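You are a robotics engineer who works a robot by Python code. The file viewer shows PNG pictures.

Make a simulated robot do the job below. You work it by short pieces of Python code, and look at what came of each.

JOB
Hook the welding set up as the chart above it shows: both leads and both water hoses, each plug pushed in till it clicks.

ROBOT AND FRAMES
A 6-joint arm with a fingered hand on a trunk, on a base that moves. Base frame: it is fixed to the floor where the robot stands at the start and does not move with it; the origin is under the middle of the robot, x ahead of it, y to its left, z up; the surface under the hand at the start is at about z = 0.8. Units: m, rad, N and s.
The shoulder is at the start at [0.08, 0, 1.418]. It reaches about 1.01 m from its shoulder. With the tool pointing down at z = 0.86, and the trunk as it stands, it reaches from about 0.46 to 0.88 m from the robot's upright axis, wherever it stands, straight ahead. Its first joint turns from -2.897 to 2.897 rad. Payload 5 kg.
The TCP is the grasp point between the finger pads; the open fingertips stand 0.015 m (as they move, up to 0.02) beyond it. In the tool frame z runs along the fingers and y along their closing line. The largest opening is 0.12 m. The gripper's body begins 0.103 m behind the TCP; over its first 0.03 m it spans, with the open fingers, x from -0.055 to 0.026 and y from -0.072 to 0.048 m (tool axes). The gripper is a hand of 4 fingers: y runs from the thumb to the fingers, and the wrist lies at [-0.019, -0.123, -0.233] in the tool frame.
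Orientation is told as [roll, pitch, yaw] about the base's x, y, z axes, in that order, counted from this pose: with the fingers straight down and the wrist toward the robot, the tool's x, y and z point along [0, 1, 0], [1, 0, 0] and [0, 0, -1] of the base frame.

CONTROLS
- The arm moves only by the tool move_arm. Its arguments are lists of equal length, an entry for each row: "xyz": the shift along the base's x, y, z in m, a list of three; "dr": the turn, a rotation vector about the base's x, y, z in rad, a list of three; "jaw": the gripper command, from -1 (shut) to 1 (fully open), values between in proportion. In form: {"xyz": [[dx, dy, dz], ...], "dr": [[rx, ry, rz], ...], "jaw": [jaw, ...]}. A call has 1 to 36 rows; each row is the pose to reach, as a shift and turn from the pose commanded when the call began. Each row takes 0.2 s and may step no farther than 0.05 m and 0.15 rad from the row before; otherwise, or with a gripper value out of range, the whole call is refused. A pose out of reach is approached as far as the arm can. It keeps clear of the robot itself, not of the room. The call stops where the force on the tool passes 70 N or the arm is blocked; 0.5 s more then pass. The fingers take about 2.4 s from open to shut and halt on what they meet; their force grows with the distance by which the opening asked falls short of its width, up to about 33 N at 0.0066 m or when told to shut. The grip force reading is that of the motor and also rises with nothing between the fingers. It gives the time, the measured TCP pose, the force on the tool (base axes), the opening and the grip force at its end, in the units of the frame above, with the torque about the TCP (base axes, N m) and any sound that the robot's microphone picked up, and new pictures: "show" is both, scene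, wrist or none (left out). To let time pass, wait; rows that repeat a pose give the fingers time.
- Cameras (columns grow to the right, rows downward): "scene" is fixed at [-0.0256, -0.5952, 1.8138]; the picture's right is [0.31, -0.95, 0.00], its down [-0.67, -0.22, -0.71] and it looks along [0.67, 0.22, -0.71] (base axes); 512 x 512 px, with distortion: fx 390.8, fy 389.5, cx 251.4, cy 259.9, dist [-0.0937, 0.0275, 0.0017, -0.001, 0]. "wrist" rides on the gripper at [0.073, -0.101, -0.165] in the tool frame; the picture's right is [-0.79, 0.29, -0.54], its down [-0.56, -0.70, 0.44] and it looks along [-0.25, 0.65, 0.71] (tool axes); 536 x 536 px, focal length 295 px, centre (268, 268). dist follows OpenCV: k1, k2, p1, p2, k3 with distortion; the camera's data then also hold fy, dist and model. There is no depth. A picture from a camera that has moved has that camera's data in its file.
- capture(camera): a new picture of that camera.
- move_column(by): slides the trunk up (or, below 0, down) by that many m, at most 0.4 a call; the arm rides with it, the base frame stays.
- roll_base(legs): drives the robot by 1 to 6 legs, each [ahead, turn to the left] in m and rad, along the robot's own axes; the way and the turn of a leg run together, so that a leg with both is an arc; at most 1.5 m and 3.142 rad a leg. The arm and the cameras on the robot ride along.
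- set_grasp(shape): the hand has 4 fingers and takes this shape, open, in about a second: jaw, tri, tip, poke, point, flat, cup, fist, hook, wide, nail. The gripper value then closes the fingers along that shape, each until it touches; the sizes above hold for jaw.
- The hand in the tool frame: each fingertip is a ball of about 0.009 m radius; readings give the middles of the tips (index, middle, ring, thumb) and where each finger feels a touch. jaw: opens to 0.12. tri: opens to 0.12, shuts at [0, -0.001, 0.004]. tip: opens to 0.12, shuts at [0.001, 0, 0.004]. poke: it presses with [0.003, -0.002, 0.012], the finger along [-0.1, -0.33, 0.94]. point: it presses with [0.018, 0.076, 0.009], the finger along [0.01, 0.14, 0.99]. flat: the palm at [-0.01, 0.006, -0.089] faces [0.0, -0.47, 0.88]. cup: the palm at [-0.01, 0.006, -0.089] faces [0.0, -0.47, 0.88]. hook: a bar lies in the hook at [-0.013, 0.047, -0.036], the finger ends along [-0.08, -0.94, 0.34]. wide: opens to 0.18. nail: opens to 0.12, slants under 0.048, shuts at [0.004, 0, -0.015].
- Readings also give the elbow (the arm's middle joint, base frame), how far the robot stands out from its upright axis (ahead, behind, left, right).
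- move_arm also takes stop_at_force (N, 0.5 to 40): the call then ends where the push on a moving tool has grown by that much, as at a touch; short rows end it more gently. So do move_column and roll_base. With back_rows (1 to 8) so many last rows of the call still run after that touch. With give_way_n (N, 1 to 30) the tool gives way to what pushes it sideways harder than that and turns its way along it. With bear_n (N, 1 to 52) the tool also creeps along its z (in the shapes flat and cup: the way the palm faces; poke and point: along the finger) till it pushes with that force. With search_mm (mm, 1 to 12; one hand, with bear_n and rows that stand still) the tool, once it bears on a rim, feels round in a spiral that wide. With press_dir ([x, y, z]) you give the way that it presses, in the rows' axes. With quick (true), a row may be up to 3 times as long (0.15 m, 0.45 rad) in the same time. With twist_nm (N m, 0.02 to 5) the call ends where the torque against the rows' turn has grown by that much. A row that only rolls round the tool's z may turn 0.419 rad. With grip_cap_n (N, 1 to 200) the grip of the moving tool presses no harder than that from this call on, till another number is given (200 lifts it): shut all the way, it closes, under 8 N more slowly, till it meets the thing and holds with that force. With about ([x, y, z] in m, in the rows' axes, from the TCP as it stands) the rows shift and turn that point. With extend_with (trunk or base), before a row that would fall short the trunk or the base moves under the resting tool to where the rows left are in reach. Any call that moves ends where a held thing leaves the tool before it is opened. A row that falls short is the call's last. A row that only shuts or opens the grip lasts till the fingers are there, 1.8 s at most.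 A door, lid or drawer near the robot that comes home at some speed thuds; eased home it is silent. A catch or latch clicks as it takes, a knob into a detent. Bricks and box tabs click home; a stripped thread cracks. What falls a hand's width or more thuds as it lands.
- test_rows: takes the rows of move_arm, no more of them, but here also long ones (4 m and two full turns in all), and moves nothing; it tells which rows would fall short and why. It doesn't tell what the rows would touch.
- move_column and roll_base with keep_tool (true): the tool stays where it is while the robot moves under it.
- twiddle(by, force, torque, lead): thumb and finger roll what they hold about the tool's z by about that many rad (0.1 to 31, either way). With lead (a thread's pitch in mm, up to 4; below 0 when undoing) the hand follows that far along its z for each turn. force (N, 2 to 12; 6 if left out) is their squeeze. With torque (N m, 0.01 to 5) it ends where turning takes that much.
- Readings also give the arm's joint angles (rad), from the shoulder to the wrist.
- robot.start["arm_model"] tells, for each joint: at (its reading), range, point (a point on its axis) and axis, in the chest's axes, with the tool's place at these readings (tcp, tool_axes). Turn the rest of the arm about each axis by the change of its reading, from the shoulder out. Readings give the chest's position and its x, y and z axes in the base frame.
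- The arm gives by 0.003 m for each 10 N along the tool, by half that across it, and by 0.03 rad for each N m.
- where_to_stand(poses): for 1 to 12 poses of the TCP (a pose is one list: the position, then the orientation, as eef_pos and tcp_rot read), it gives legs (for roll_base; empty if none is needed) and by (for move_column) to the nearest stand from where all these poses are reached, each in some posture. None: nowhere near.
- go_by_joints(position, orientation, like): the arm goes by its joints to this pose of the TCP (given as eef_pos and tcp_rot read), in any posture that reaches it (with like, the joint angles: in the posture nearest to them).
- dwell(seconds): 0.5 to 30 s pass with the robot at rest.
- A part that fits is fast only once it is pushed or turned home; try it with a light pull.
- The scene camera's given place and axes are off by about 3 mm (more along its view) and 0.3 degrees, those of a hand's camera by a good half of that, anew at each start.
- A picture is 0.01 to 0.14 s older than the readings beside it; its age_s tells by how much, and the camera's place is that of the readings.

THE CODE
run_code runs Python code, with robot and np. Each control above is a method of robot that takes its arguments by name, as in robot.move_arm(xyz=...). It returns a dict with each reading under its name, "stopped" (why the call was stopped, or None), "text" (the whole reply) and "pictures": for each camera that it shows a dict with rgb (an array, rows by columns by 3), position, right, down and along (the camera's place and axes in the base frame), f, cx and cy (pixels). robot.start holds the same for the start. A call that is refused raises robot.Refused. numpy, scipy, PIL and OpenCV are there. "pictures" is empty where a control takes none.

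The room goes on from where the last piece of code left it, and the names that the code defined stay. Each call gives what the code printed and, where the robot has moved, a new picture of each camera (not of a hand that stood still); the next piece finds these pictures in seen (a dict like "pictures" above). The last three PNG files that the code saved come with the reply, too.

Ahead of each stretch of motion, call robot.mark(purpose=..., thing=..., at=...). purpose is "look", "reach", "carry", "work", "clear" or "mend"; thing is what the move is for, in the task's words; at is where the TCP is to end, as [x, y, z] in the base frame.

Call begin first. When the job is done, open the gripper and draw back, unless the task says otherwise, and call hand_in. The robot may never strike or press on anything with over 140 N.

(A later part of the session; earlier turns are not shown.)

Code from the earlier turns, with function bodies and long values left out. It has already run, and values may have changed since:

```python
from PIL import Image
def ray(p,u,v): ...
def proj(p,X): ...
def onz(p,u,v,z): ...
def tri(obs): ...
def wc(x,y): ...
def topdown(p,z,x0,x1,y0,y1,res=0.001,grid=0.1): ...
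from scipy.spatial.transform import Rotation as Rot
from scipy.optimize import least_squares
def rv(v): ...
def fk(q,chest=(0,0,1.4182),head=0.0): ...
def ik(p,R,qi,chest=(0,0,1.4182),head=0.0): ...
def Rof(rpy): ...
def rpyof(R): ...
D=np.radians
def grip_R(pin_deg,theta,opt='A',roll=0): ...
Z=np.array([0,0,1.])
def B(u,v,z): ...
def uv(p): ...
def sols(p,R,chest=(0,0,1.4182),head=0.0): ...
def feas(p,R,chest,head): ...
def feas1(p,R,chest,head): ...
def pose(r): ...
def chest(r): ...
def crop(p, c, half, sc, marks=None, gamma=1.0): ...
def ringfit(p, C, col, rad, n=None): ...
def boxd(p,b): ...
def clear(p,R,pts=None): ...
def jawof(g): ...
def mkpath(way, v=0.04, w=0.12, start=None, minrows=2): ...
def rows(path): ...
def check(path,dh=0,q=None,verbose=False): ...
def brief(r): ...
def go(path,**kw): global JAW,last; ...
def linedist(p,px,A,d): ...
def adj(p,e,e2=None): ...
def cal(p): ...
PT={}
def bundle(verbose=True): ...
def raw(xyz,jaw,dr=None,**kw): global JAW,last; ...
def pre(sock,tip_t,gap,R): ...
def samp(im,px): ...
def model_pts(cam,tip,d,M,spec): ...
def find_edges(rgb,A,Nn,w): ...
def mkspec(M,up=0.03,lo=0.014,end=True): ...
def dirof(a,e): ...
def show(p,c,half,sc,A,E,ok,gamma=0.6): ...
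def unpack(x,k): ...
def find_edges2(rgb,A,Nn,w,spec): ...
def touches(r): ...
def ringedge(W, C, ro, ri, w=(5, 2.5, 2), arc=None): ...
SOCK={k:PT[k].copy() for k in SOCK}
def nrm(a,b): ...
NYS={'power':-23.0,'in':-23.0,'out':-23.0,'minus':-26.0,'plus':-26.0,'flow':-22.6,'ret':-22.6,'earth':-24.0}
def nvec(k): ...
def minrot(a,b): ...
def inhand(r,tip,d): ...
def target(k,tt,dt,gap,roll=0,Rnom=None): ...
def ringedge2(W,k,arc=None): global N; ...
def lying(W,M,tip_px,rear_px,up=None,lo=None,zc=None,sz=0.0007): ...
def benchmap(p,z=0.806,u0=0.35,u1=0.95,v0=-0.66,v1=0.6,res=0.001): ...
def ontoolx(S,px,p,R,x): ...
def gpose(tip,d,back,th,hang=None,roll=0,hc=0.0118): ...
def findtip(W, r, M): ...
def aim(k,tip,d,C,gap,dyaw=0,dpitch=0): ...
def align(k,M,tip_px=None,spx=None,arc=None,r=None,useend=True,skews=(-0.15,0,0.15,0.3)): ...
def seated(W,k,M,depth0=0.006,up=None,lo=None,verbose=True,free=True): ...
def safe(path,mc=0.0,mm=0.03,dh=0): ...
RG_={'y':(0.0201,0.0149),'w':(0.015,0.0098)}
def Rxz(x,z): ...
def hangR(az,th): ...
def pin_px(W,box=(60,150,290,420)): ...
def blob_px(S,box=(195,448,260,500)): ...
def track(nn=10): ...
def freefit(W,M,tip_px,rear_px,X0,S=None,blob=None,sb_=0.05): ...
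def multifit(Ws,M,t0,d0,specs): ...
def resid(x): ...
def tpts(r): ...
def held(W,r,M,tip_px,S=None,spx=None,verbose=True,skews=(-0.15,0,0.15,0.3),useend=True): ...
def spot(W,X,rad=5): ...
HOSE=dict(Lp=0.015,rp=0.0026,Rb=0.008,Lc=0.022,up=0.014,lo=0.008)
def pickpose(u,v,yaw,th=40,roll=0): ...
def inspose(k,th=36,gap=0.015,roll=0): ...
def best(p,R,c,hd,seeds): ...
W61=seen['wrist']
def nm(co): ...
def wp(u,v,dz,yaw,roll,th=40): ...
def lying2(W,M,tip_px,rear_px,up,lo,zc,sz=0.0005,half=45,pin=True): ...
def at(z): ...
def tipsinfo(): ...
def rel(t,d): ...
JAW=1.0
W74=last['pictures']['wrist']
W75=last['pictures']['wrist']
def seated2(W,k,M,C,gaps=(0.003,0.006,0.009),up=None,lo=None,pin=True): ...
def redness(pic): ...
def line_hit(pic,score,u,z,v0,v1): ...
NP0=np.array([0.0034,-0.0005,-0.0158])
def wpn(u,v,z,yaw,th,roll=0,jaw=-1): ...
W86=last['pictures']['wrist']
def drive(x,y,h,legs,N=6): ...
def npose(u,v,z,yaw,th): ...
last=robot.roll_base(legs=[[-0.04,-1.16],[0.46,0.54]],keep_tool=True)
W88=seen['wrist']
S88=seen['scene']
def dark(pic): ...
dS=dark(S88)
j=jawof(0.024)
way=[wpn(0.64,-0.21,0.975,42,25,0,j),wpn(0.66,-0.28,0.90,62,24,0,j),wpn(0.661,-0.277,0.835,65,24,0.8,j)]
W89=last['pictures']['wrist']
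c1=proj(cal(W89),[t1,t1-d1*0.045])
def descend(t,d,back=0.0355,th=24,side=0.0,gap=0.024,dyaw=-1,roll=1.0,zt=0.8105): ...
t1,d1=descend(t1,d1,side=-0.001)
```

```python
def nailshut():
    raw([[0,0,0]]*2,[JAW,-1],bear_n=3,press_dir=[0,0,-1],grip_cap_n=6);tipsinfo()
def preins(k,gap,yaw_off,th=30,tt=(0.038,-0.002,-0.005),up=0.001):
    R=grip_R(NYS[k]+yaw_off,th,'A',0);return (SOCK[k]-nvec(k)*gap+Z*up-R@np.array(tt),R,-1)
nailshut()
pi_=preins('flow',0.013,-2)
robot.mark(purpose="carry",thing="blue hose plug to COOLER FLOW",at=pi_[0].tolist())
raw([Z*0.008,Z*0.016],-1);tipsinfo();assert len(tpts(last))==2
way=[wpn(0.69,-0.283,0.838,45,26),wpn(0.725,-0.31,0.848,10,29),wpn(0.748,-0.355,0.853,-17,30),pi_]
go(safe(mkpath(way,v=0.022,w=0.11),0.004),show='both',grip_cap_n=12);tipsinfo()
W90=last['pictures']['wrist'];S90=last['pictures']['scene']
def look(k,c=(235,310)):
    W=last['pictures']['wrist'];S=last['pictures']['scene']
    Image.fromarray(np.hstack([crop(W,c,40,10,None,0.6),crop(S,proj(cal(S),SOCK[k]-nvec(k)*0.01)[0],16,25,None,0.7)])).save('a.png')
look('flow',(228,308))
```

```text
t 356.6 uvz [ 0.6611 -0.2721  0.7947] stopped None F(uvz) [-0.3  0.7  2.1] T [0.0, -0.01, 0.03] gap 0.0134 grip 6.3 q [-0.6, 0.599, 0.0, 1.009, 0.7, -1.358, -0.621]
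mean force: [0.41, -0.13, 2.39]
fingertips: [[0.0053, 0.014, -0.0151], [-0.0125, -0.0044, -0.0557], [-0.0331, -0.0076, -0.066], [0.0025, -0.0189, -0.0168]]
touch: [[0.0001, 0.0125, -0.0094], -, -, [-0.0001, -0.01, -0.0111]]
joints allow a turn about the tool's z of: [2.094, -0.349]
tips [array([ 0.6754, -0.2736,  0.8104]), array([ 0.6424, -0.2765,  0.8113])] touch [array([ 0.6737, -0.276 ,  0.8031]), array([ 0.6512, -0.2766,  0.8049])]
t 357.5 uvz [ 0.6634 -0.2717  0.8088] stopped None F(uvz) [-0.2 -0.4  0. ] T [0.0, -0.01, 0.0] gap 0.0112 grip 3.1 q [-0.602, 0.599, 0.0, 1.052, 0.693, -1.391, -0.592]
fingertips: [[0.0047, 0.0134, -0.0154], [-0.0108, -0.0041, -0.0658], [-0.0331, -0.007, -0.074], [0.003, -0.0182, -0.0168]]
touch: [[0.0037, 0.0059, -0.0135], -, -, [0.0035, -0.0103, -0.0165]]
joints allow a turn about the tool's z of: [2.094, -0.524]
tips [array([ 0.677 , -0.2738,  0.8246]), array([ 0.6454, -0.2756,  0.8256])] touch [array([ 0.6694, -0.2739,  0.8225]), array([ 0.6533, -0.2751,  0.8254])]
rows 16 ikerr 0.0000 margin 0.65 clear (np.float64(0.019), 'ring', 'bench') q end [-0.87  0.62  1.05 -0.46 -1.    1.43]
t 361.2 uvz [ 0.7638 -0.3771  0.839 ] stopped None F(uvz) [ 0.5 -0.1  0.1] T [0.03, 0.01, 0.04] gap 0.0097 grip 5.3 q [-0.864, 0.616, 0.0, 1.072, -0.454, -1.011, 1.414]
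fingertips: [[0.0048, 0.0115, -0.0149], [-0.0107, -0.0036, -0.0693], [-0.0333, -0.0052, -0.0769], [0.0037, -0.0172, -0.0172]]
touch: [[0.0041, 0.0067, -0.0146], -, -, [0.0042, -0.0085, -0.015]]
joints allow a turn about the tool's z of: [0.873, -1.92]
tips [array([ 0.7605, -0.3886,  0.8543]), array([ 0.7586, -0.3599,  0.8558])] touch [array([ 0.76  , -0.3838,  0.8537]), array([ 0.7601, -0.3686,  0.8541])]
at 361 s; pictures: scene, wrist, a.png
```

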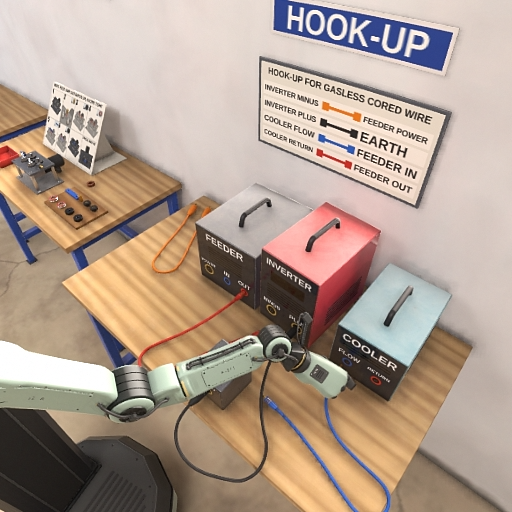

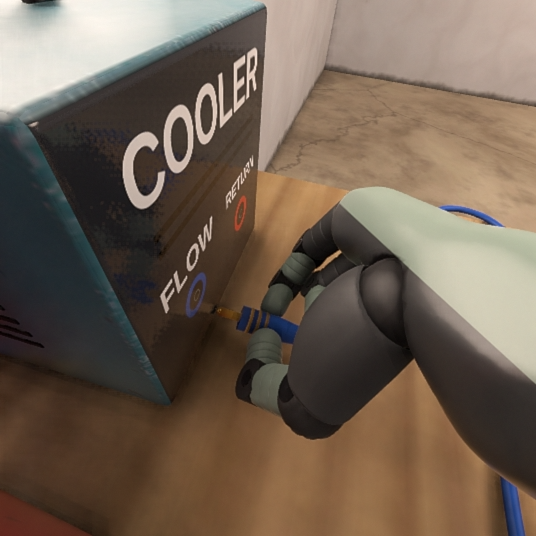

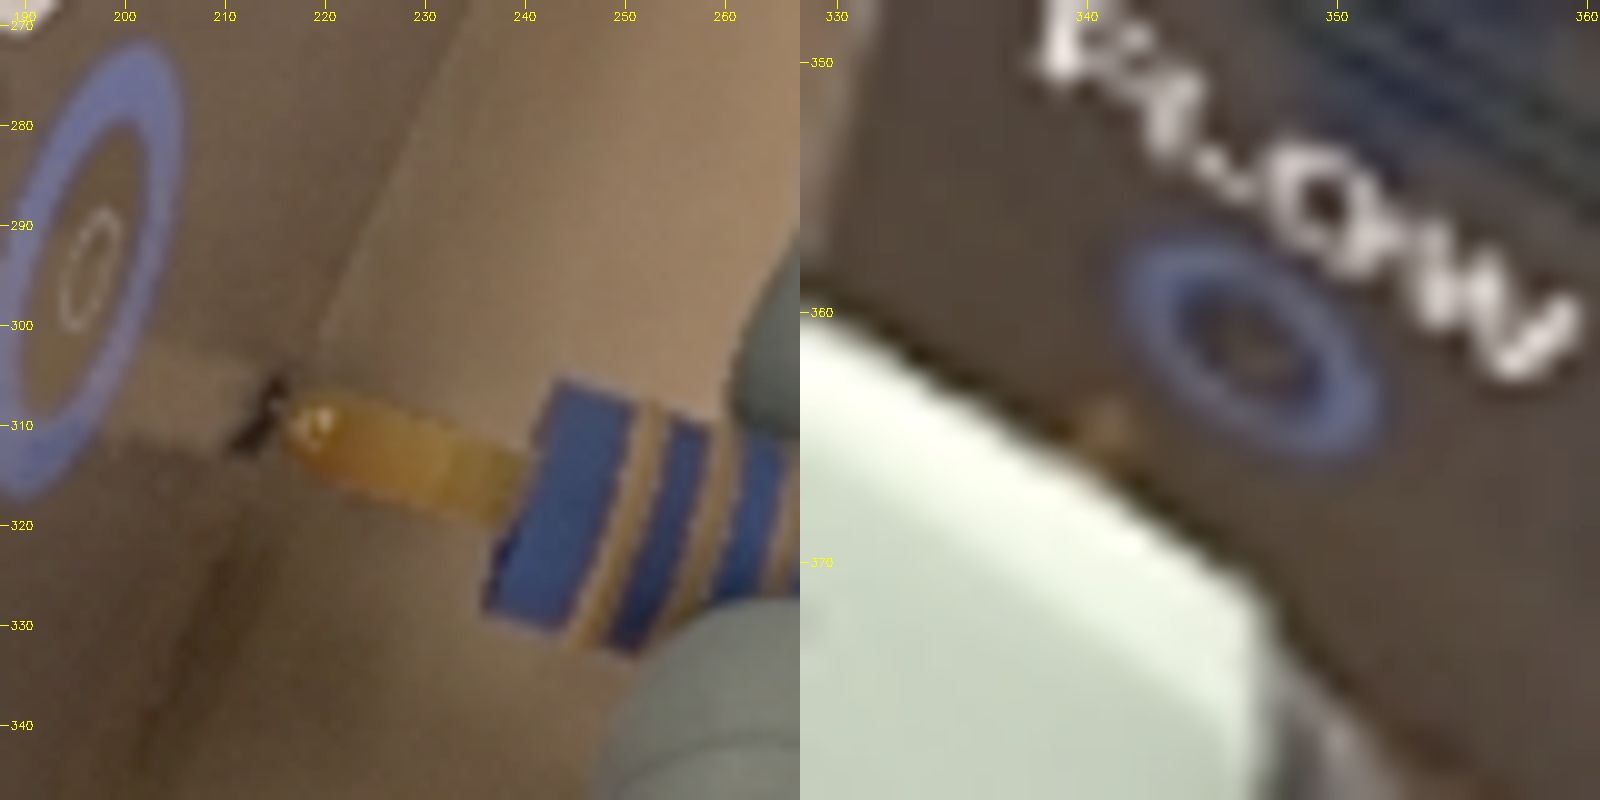

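```python
tip,d,C=align('flow',HOSE,(216.3,309.7),spx=(341.6,363.8),skews=(0,))
tip2,d2,im=held(W90,last,HOSE,(216.3,309.7),skews=(-0.2,-0.05))
p,R=pose(last);tm=p+R@np.mean(tpts(last),0);print('by touch',uv(tm+d*0.034),proj(cal(S90),[C,tip,tip2]))
```

```text
tip uvz [ 0.7953 -0.371   0.8581] yaw -18.8 pitch 10.9 | in hand: theta 19.0 skew -5.6 grip at 0.0357 axis outward of tip centres 0.0038 y off 0.0020 cost 14.9
ring px [206.0592 287.0562] scale 1.069 ring shift [-0.0037 -0.0061  0.0027]
tip-socket: along -0.0114 left 0.0107 up -0.0054 | yaw err 3.8 pitch 10.9
tip uvz [ 0.7961 -0.373   0.8548] yaw -19.5 pitch 9.3 | in hand: theta 20.5 skew -4.9 grip at 0.0359 axis outward of tip centres 0.0062 y off 0.0005 cost 11.7
by touch [ 0.7933 -0.3732  0.8603] [[347.8135 363.2438]
 [341.965  364.8477]
 [342.5175 365.6611]]
at 361 s; pictures: a.png
```

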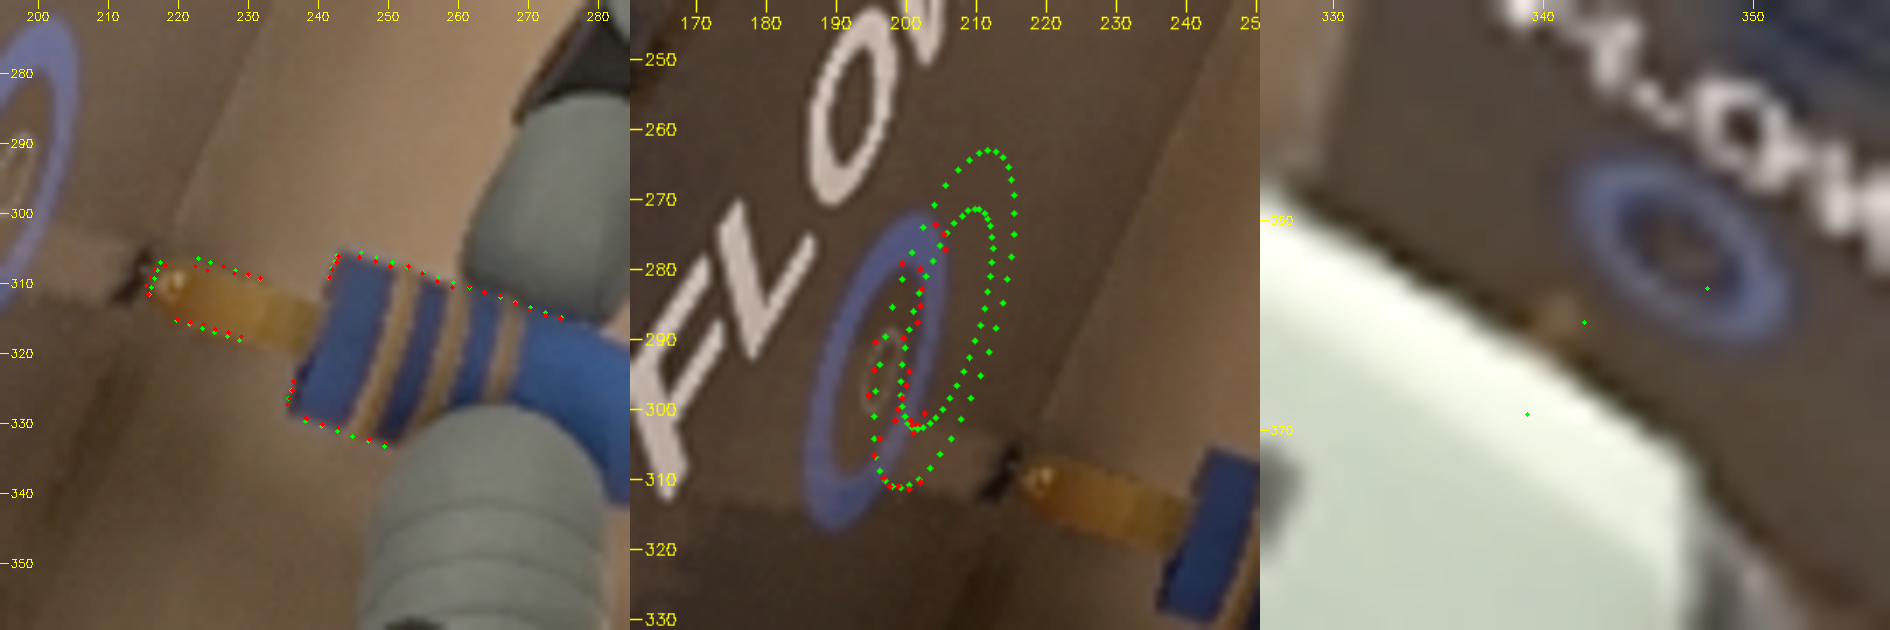

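```python
def ringfit(W,k,C0,px0,arc=None):
    cam=cal(W);n=nvec(k);L=np.cross(Z,n);ro,ri=RG_['y' if k in('power','minus','plus','earth') else 'w']
    o,rr=ray(cam,*px0);C0=o+rr*((C0-o)@rr);a=np.linspace(0,2*np.pi,40,endpoint=False)
    if arc is not None: a=a[arc(np.degrees(a))]
    def pts(x):
        out=[];nn=[];Cc=C0+0.001*(x[0]*cam['right']+x[1]*cam['down'])
        for r_ in(ro*x[2],ri*x[2]):
            P1=proj(cam,Cc+r_*(np.outer(np.cos(a),L)+np.outer(np.sin(a),Z)));P2=proj(cam,Cc+r_*(np.outer(np.cos(a+.02),L)+np.outer(np.sin(a+.02),Z)))
            T_=P2-P1;T_/=np.linalg.norm(T_,axis=1)[:,None];out.append(P1);nn.append(np.stack([-T_[:,1],T_[:,0]],1))
        return np.vstack(out),np.vstack(nn),Cc
    x=np.array([0,0,1.0])
    for ww in(1.8,1.3,1.3):
        A,Nn,_=pts(x);E,ok=find_edges(W['rgb'],A,Nn,ww)
        x=least_squares(lambda x:((pts(x)[0]-E)*Nn).sum(1)[ok]/0.4,x,loss='soft_l1').x
    A,Nn,Cc=pts(x);return proj(cam,Cc)[0],x[2],Cc,show(W,A.mean(0),35,9,A,E,ok,0.8)
px,sc_,C,im=ringfit(W90,'flow',SOCK['flow'],(196.6,294.5));print(px,sc_,uv(C))
px9,s9,C9,im9=ringfit(W89,'flow',SOCK['flow'],proj(cal(W89),SOCK['flow'])[0]) if False else (None,)*4
X,e=tri([(cal(W90),*px),(cal(W88),311.944,185.2),(cal(S90),346.6,361.3)]);print(uv(X),e,proj(cal(S90),[X,C]))
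X2,e=tri([(cal(W90),216.3,309.7),(cal(S90),341.6,363.8)]);print(uv(X2),e)
X3,e=tri([(cal(W90),*px),(cal(S90),346.6,361.3)]);print(uv(X3),e)
n=nvec('flow');L_=np.cross(Z,n)
for t_ in(tip,X2,tm+d*0.034):
  for C_ in (X,X3): e=t_-C_;print('along %.4f left %.4f up %.4f'%(e@n,e@L_,e@Z))
Image.fromarray(im).save('a.png')
```

```text
[196.0891 294.4608] 1.0033021319451434 [ 0.8113 -0.3755  0.861 ]
[ 0.8109 -0.3751  0.8625] [0.0005, 0.0007, 0.0005] [[346.5894 361.1127]
 [346.6741 361.3677]]
[ 0.7949 -0.369   0.8614] [0.0004, 0.0004]
[ 0.8112 -0.3753  0.8614] [0.0, 0.0]
along -0.0155 left 0.0045 up -0.0045
along -0.0158 left 0.0046 up -0.0033
along -0.0159 left 0.0065 up -0.0012
along -0.0161 left 0.0066 up 0.0000
along -0.0176 left 0.0023 up -0.0022
along -0.0178 left 0.0025 up -0.0011
at 361 s; pictures: a.png
```

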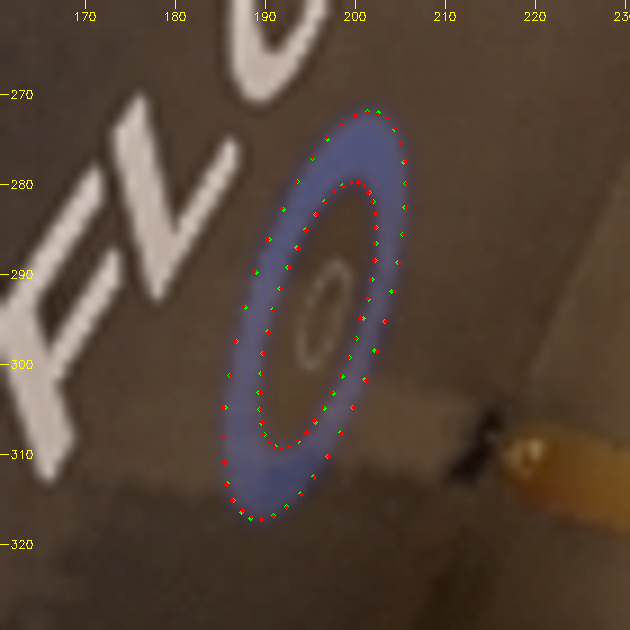

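```python
C=(X+X3)/2;tip=C-n*0.016+L_*0.0058-Z*0.0015;tt,dt=inhand(last,tip,d)
p0,Q0=pose(last);R1=rv(Z*D(-2))@Q0
go(safe(mkpath([(C-n*0.0045+Z*0.0007-R1@tt,R1,-1)],v=0.007,w=0.05),0.004),show='both');tipsinfo()
def rep(C,tt):
    p,R=pose(last);e=p+R@tt-C;print('predicted: along %.4f left %.4f up %.4f'%(e@n,e@L_,e@Z),'px',proj(cal(last['pictures']['wrist']),[p+R@tt,C]).round(1).tolist(),proj(cal(last['pictures']['scene']),[p+R@tt,C]).round(1).tolist());return e
e=rep(C,tt);look('flow',(228,308));W91=last['pictures']['wrist']
```

```text
rows 3 ikerr 0.0000 margin 0.96 clear (np.float64(0.036), 'cam', 'inv') q end [-0.88  0.66  0.99 -0.5  -1.    1.48]
t 362.1 uvz [ 0.7768 -0.3823  0.841 ] stopped None F(uvz) [ 0.5  0.4 -0.4] T [0.0, 0.02, 0.0] gap 0.0094 grip 5.7 q [-0.876, 0.663, 0.0, 0.99, -0.496, -1.002, 1.485]
fingertips: [[0.0047, 0.013, -0.0152], [-0.0107, -0.0036, -0.0693], [-0.0333, -0.0052, -0.0769], [0.0025, -0.0171, -0.0159]]
touch: [[0.0046, 0.006, -0.0129], -, -, [0.0027, -0.0092, -0.0153]]
joints allow a turn about the tool's z of: [0.698, -1.92]
tips [array([ 0.7727, -0.3952,  0.8565]), array([ 0.7717, -0.365 ,  0.8561])] touch [array([ 0.774 , -0.3882,  0.8545]), array([ 0.7719, -0.3729,  0.8556])]
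predicted: along -0.0030 left -0.0008 up 0.0005 px [[214.0, 307.7], [209.1, 308.2]] [[346.3, 362.0], [346.6, 361.2]]
at 362 s; pictures: scene, wrist, a.png
```

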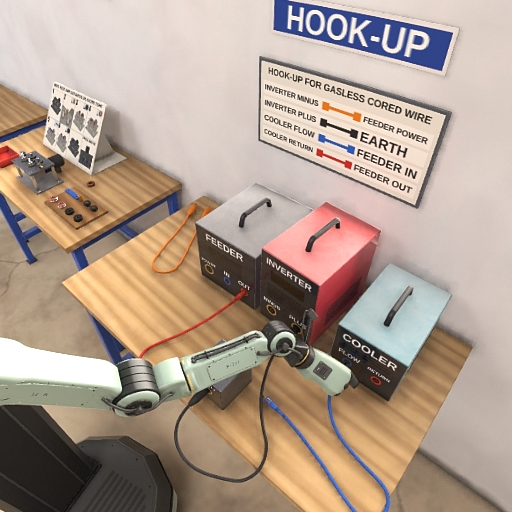

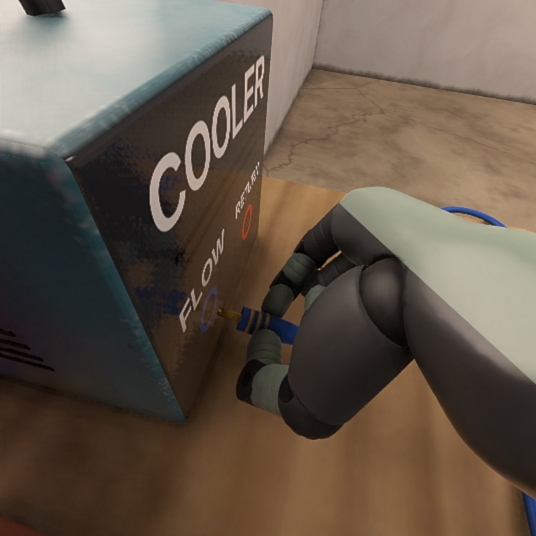

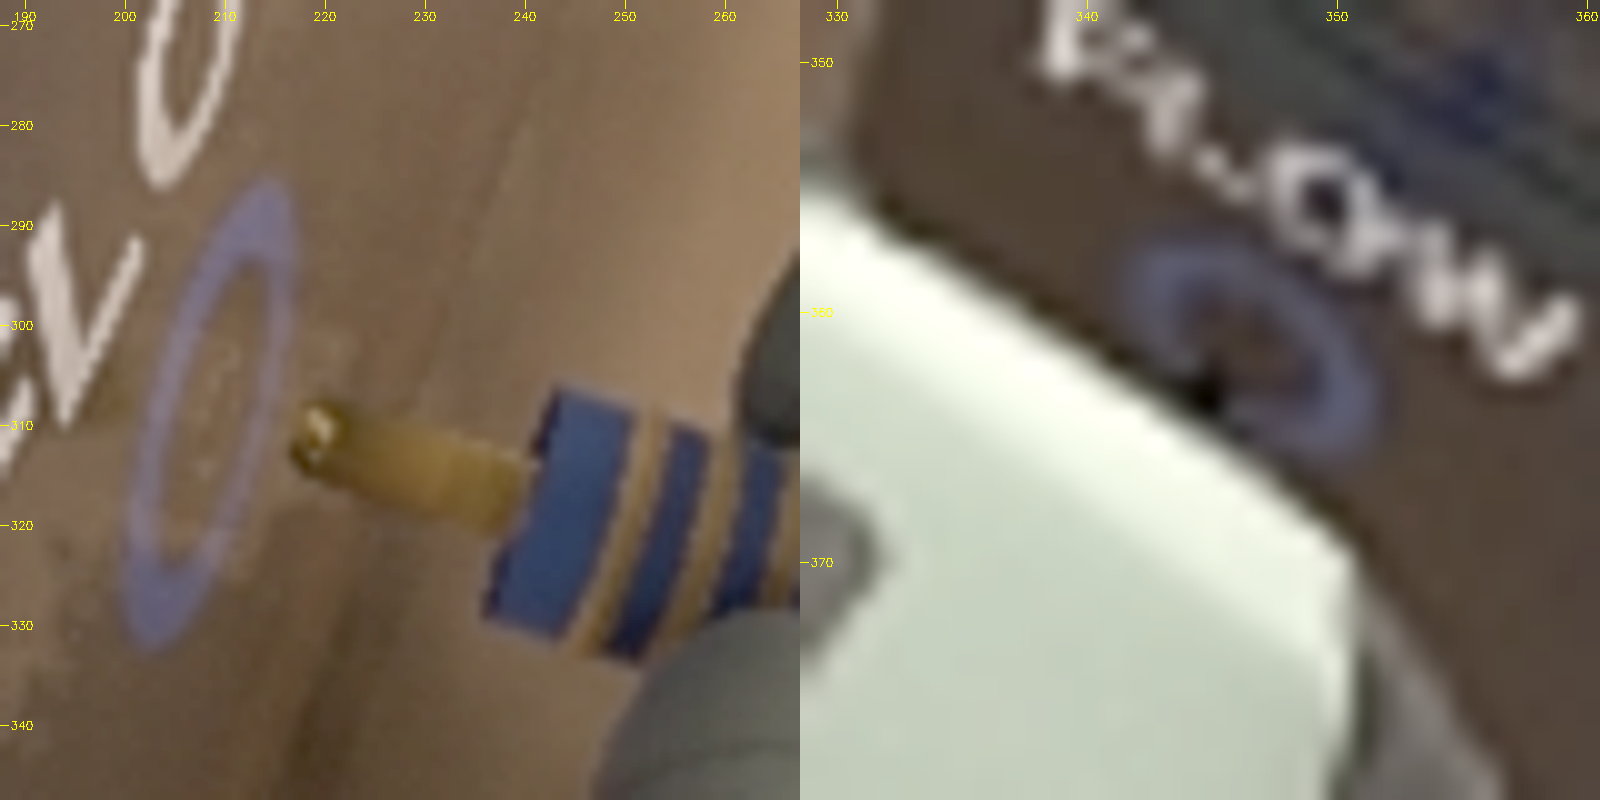

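```python
robot.mark(purpose="work",thing="blue hose plug into COOLER FLOW",at=(pose(last)[0]+n*0.02+Z*0.009).tolist())
p0,Q0=pose(last)
raw([Z*0.0003+n*a for a in(0.002,0.0035,0.0048,0.006,0.007,0.008,0.009)],-1,stop_at_force=2.8,show='both');tipsinfo()
print('moved',uv(pose(last)[0]-p0));look('flow',(238,312));print(proj(cal(last['pictures']['wrist']),C))
```

```text
t 364.4 uvz [ 0.7841 -0.3814  0.84  ] stopped stopped in row 7: the force on the tool changed by as much as was asked; the commanded pose now lies on the row's line, as far along as the tool got F(uvz) [-2.3 -0.4 -2.5] T [-0.01, -0.01, 0.01] gap 0.0091 grip 8.3 q [-0.881, 0.689, 0.0, 0.941, -0.506, -0.984, 1.504]
fingertips: [[0.0047, 0.013, -0.0152], [-0.0107, -0.0036, -0.0693], [-0.0336, -0.005, -0.0782], [0.004, -0.0161, -0.0171]]
touch: [[0.0039, 0.0059, -0.0139], -, -, [0.0042, -0.0087, -0.0153]]
joints allow a turn about the tool's z of: [0.698, -0.873]
stopped in row 7: the force on the tool changed by as much as was asked; the commanded pose now lies on the row's line, as far along as the tool got
tips [array([ 0.78  , -0.3943,  0.8555]), array([ 0.7798, -0.3652,  0.8568])] touch [array([ 0.7803, -0.3872,  0.854 ]), array([ 0.7805, -0.3726,  0.8554])]
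moved [ 0.0074  0.0009 -0.001 ]
[[218.2248 311.523 ]]
at 364 s; pictures: scene, wrist, a.png
```

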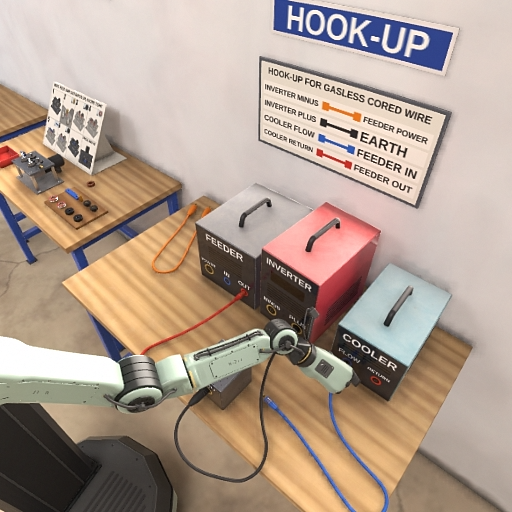

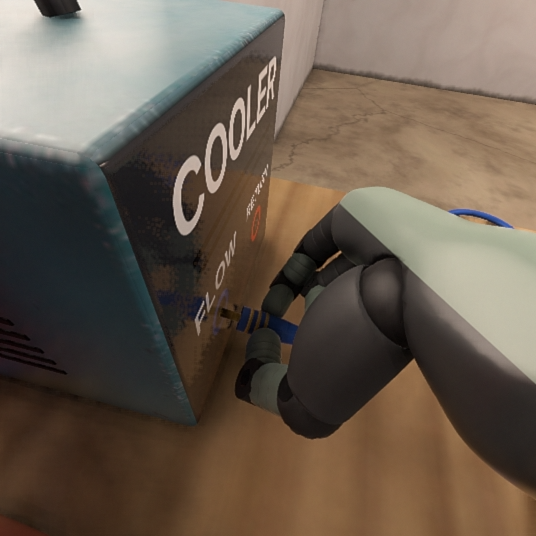

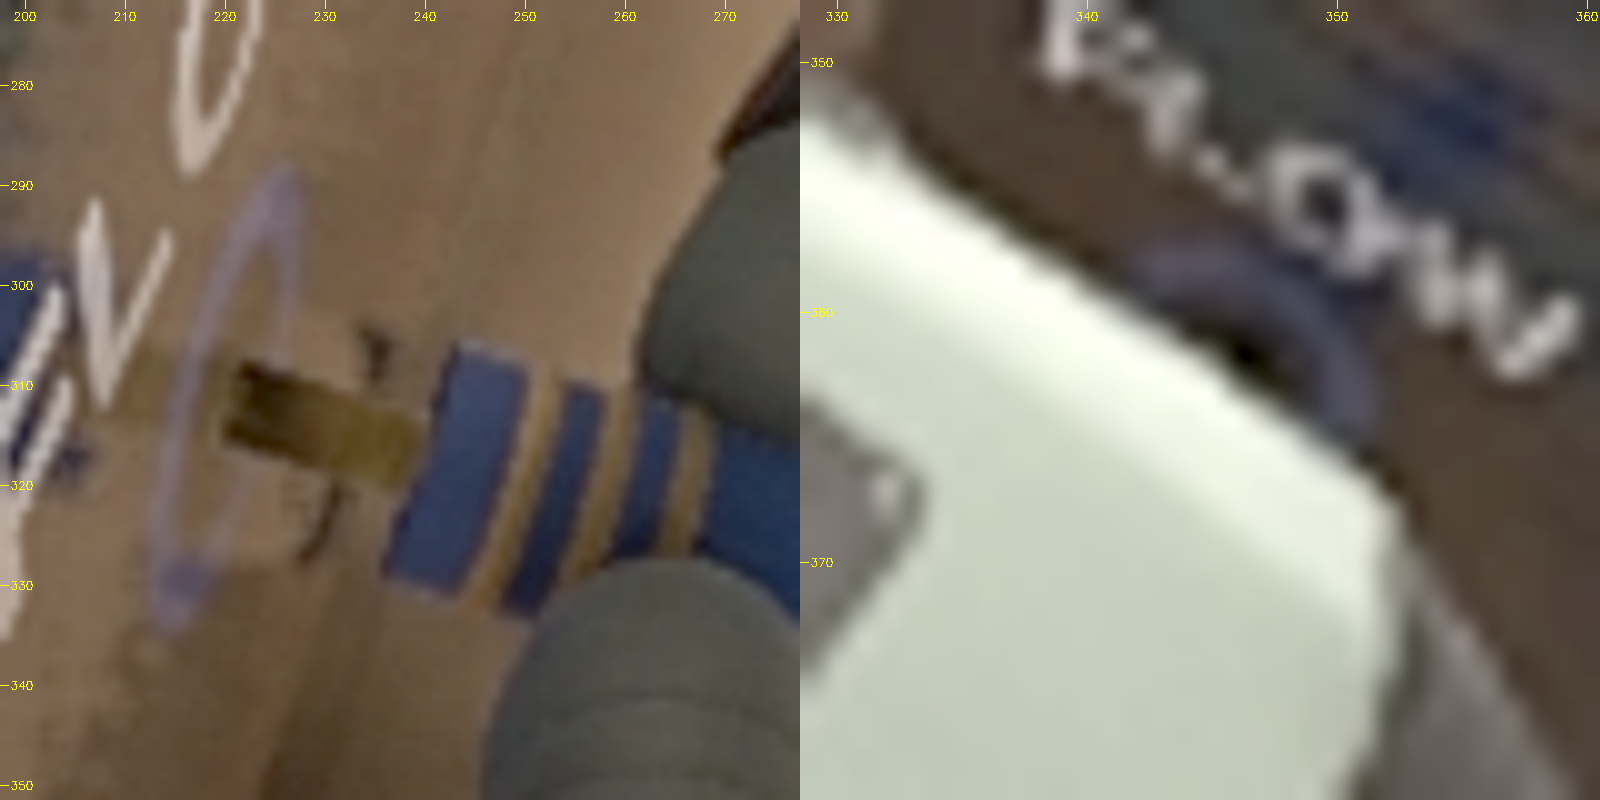

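```python
def lever(C,extra=0.001,dyaw=0):
    p,R=pose(last);tm=p+R@np.mean(tpts(last),0);e=C-tm;tgt=L_*(e@L_)+Z*(e@Z+extra)+n*0.001;print('lever by',uv(tgt))
    w_=Z*D(dyaw);fr=[0.25,0.55,0.85,1,1]
    raw([tgt*a for a in fr],-1,dr=[w_*a for a in fr],bear_n=5,press_dir=n.tolist());tipsinfo()
p0,Q0=pose(last);lever(C,dyaw=2)
raw([[0,0,0]]*6,-1,bear_n=14,give_way_n=1.5,press_dir=n.tolist(),grip_cap_n=20,show='both');tipsinfo()
print('moved',uv(pose(last)[0]-p0));look('flow',(248,315));print(proj(cal(last['pictures']['wrist']),C))
```

```text
lever by [0.0009 0.004  0.0083]
t 365.6 uvz [ 0.7859 -0.3795  0.8496] stopped None F(uvz) [-3.7 -2.3 -2.5] T [0.01, -0.04, -0.02] gap 0.0089 grip 12.2 q [-0.878, 0.684, 0.0, 0.974, -0.475, -0.995, 1.454]
fingertips: [[0.0047, 0.013, -0.0152], [-0.0107, -0.0036, -0.0693], [-0.0336, -0.005, -0.0782], [0.0037, -0.0167, -0.0169]]
touch: [[0.0053, 0.0069, -0.0132], -, -, [0.0033, -0.0073, -0.0139]]
joints allow a turn about the tool's z of: [0.698, -1.92]
tips [array([ 0.7822, -0.3925,  0.865 ]), array([ 0.7809, -0.3628,  0.8662])] touch [array([ 0.7838, -0.3864,  0.8636]), array([ 0.7819, -0.3722,  0.8634])]
t 367.0 uvz [ 0.7942 -0.3795  0.8479] stopped None F(uvz) [-10.6  -0.    0. ] T [-0.03, -0.1, 0.02] gap 0.0074 grip 19.6 q [-0.883, 0.716, 0.0, 0.916, -0.485, -0.976, 1.473]
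mean force: [-5.31, 0.21, -0.73]
fingertips: [[0.0046, 0.0133, -0.014], [-0.0107, -0.0036, -0.0693], [-0.0336, -0.005, -0.0782], [0.0008, -0.0151, -0.016]]
touch: [[0.0033, 0.0055, -0.0087], -, -, [0.002, -0.0082, -0.0112]]
joints allow a turn about the tool's z of: [0.524, -0.873]
tips [array([ 0.791 , -0.3928,  0.8622]), array([ 0.7872, -0.3644,  0.8623])] touch [array([ 0.7926, -0.385 ,  0.857 ]), array([ 0.7905, -0.3713,  0.8587])]
moved [0.0101 0.002  0.0079]
[[238.1578 317.7008]]
at 367 s; pictures: scene, wrist, a.png
```

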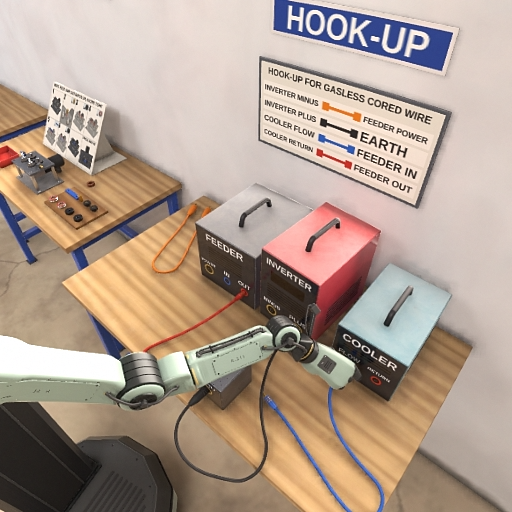

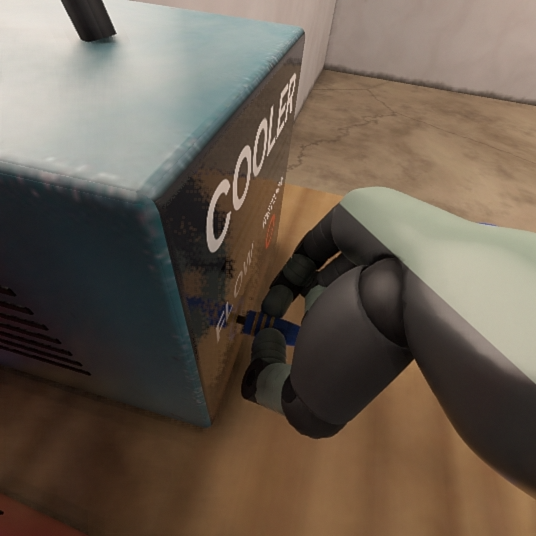

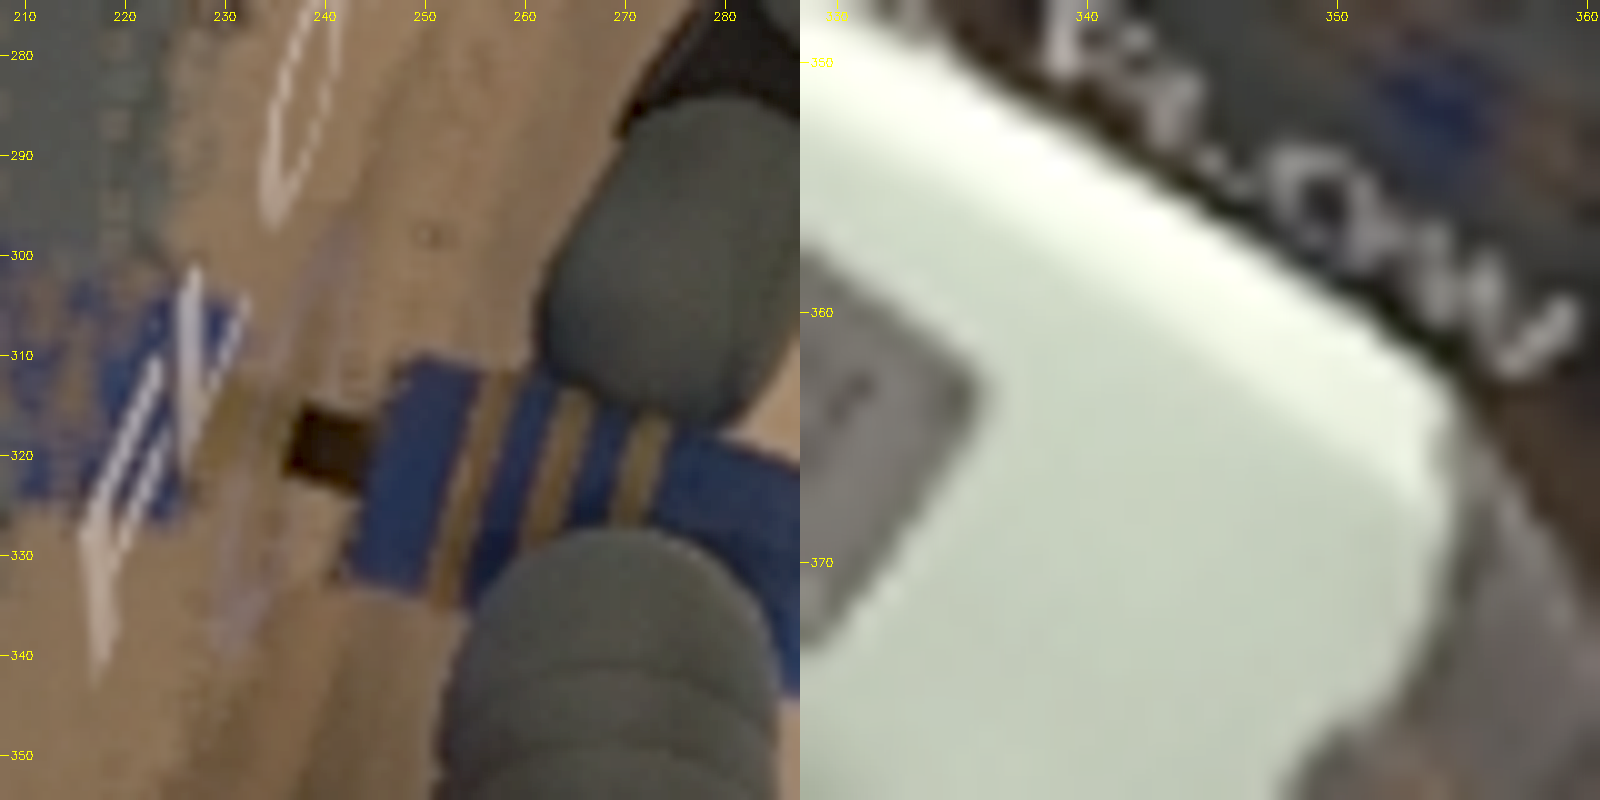

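```python
def home(name,up=0.001,force=24,cap=28,rows_=8):
    p0,Q0=pose(last)
    raw([Z*up]*rows_,-1,bear_n=force,give_way_n=1.0,press_dir=n.tolist(),grip_cap_n=cap,show='wrist');tipsinfo();print('moved',uv(pose(last)[0]-p0))
    Wa=last['pictures']['wrist'];ims=[crop(Wa,(255,318),40,10,None,0.6)]
    if 'snap' in last['text']:
        p0,Q0=pose(last);robot.mark(purpose="work",thing=name+" (light pull check)",at=p0.tolist())
        raw([[0,0,0]]*6,-1,bear_n=6,give_way_n=1.5,press_dir=(-n).tolist(),grip_cap_n=18,show='wrist');print('moved',uv(pose(last)[0]-p0))
        ims.append(crop(last['pictures']['wrist'],(255,318),40,10,None,0.6))
    Image.fromarray(np.hstack(ims)).save('a.png')
home("blue hose plug in FLOW",0.0015)
```

```text
t 368.8 uvz [ 0.8024 -0.3798  0.8493] stopped None F(uvz) [-21.4   1.5  -0.5] T [-0.05, -0.17, -0.03] gap 0.0073 grip 28.1 q [-0.89, 0.752, 0.0, 0.846, -0.503, -0.955, 1.501]
mean force: [-15.68, 7.03, 0.03]
fingertips: [[0.0046, 0.0133, -0.014], [-0.0107, -0.0036, -0.0693], [-0.0336, -0.005, -0.0782], [-0.0006, -0.0148, -0.018]]
touch: [[0.003, 0.0069, -0.0084], -, -, [0.0014, -0.007, -0.0112]]
joints allow a turn about the tool's z of: [0.349, -0.873]
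heard: snap
tips [array([ 0.7993, -0.3931,  0.8637]), array([ 0.7933, -0.3649,  0.8647])] touch [array([ 0.8008, -0.3867,  0.858 ]), array([ 0.7982, -0.3727,  0.8598])]
moved [ 0.0082 -0.0003  0.0014]
t 370.3 uvz [ 0.797  -0.3802  0.8493] stopped None F(uvz) [ 6.   0.8 -1.4] T [0.04, 0.06, 0.03] gap 0.0054 grip 17.7 q [-0.883, 0.721, 0.0, 0.913, -0.487, -0.972, 1.464]
mean force: [-0.14, -1.51, -1.17]
fingertips: [[0.0057, 0.0118, -0.0126], [-0.0107, -0.0036, -0.0693], [-0.0336, -0.005, -0.0782], [0.0028, -0.0155, -0.0178]]
touch: [[0.0051, 0.0059, -0.009], -, -, [0.004, -0.009, -0.0102]]
joints allow a turn about the tool's z of: [0.524, -1.745]
moved [-0.0054 -0.0004  0.    ]
at 370 s; pictures: scene, wrist, a.png
```

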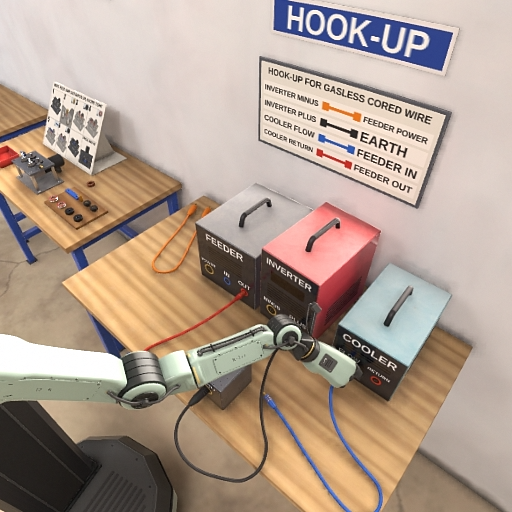

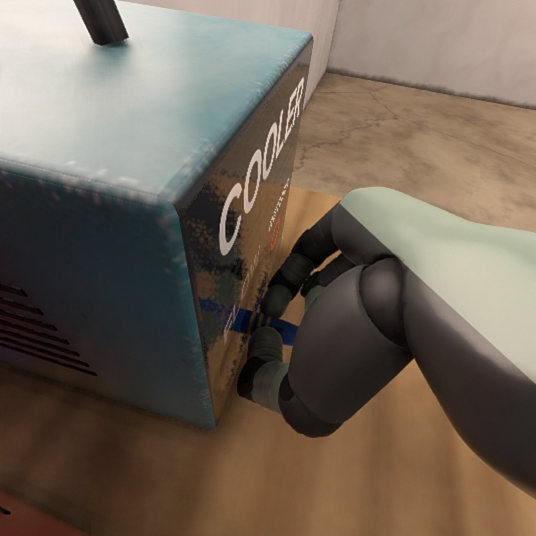

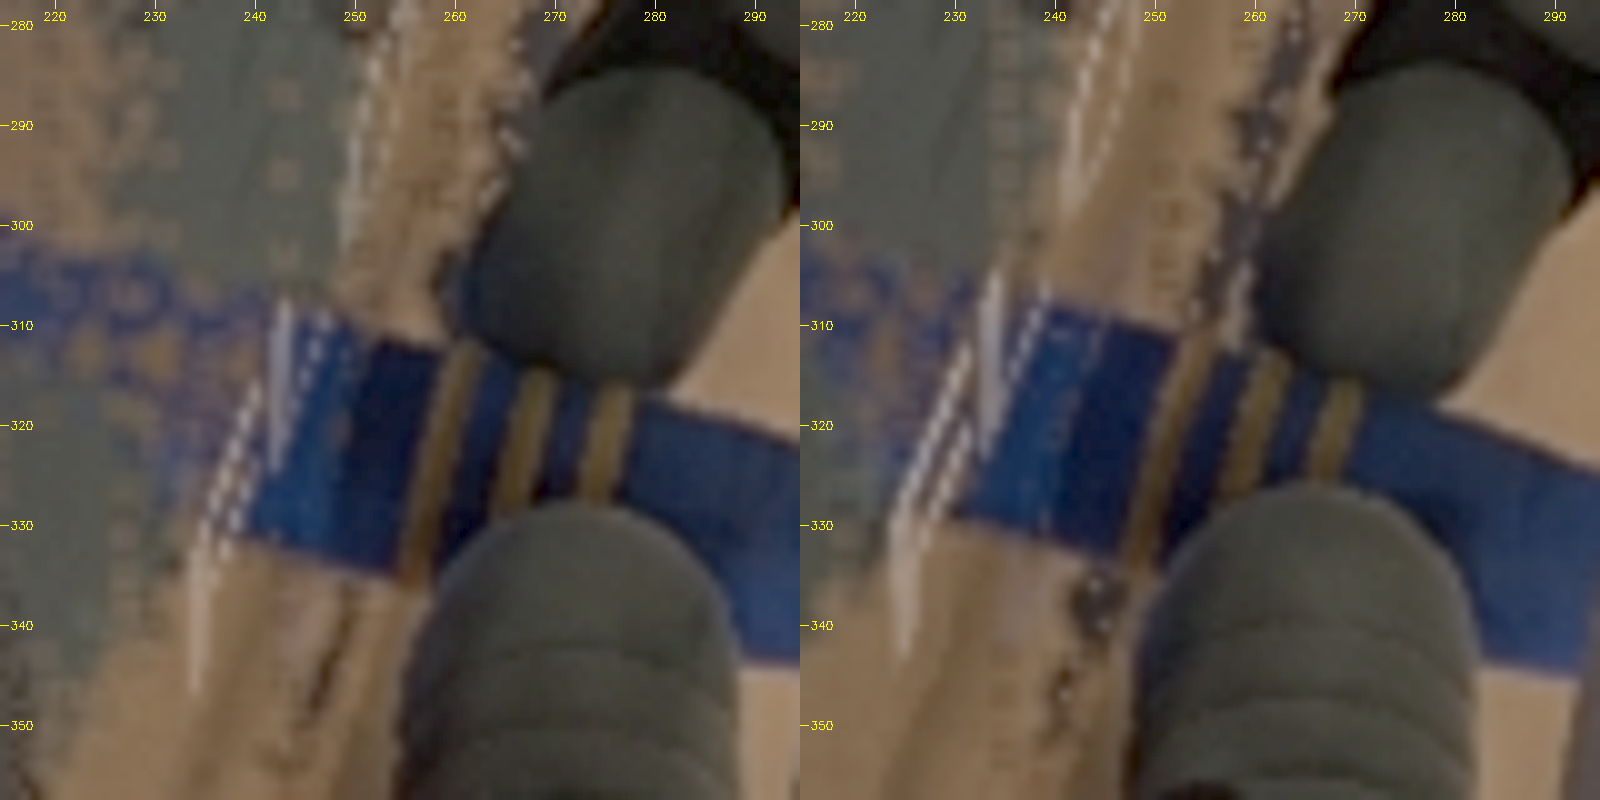

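```python
S92=seen['scene']
Image.fromarray(benchmap(S92,0.808,0.44,0.82,-0.66,-0.15,0.0005)).save('a.png')
```

```text
at 370 s; pictures: a.png
```

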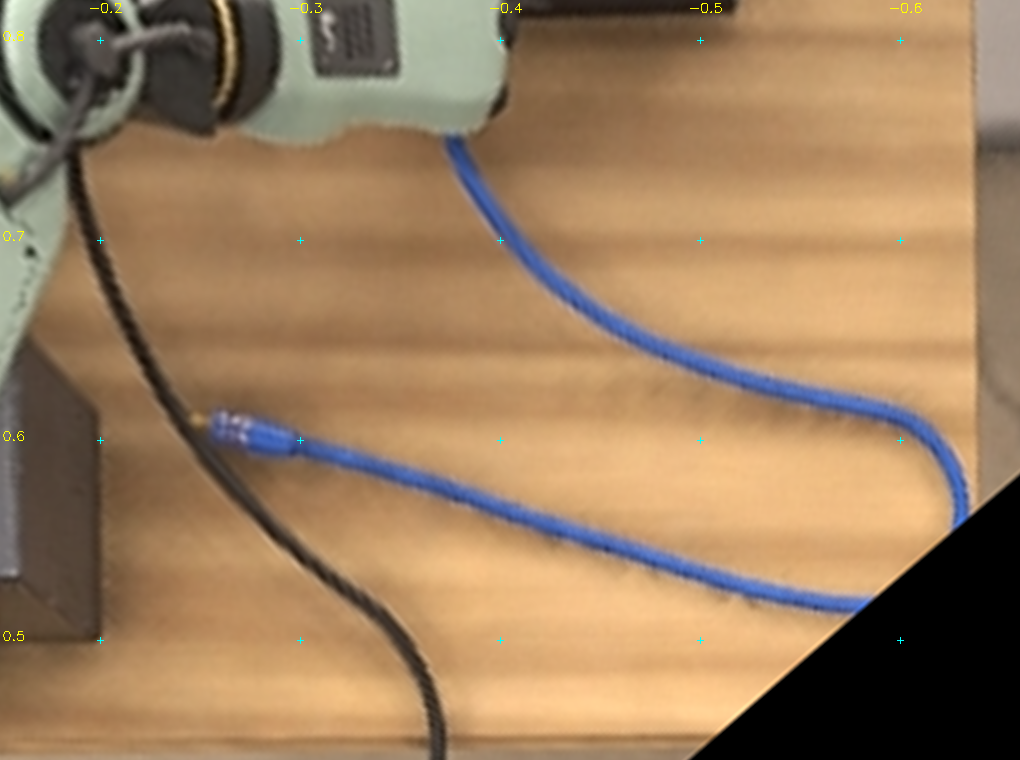

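```python
def release(name,gap=0.034):
    p0,Q0=pose(last);robot.mark(purpose="clear",thing=name,at=(p0-n*0.02+Z*0.03).tolist())
    raw([n*0.001,n*0.001,-n*0.001+Z*0.002,-n*0.006+Z*0.016],[jawof(gap)]*4)
release("blue hose plug in FLOW")
j=jawof(0.027)
way=[wpn(0.745,-0.378,0.915,-14,28,0,j),wpn(0.66,-0.37,0.91,22,25,0,j),wpn(0.592,-0.362,0.865,50,24,0.5,j),wpn(0.587,-0.36,0.824,53.5,24,1,j)]
robot.mark(purpose="reach",thing="blue hose, second plug",at=wpn(0.603,-0.278,0.81,53.5,24)[0].tolist())
go(safe(mkpath(way,v=0.035,w=0.125),0.005),show='wrist',grip_cap_n=6);tipsinfo()
W93=last['pictures']['wrist']
t2=B(0.61,-0.243,0.8083);d2=dirof(D(54.5),0);c1=proj(cal(W93),[t2,t2-d2*0.045]);print(c1)
Image.fromarray(crop(W93,c1.mean(0),60,8,list(c1),0.7)).save('a.png')
```

```text
t 373.4 uvz [ 0.7877 -0.379   0.8653] stopped None F(uvz) [-0.8  0.5  0.2] T [-0.03, -0.04, -0.02] gap 0.0347 grip 0.1 q [-0.88, 0.696, 0.0, 1.004, -0.464, -1.037, 1.426]
fingertips: [[0.0036, 0.0257, -0.0141], [-0.0118, -0.0036, -0.0556], [-0.0323, -0.0082, -0.0646], [0.002, -0.0271, -0.017]]
joints allow a turn about the tool's z of: [0.698, -1.92]
rows 13 ikerr 0.0000 margin 0.54 clear (np.float64(0.016), 'ring', 'bench') q end [-0.42  0.52  1.18  0.68 -1.42 -0.54]
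t 376.5 uvz [ 0.5875 -0.3589  0.8087] stopped None F(uvz) [-0.2  0.   0.8] T [-0.01, 0.0, -0.01] gap 0.0268 grip 0.1 q [-0.417, 0.524, 0.0, 1.185, 0.686, -1.414, -0.543]
fingertips: [[0.0033, 0.0242, -0.0152], [-0.0122, -0.0037, -0.0566], [-0.0323, -0.0082, -0.0646], [0.0032, -0.0241, -0.0169]]
joints allow a turn about the tool's z of: [2.269, -0.698]
tips [array([ 0.6106, -0.3673,  0.8236]), array([ 0.5633, -0.3575,  0.8257])] touch []
[[105.3905 279.8108]
 [165.158  300.6808]]
at 376 s; pictures: scene, wrist, a.png
```

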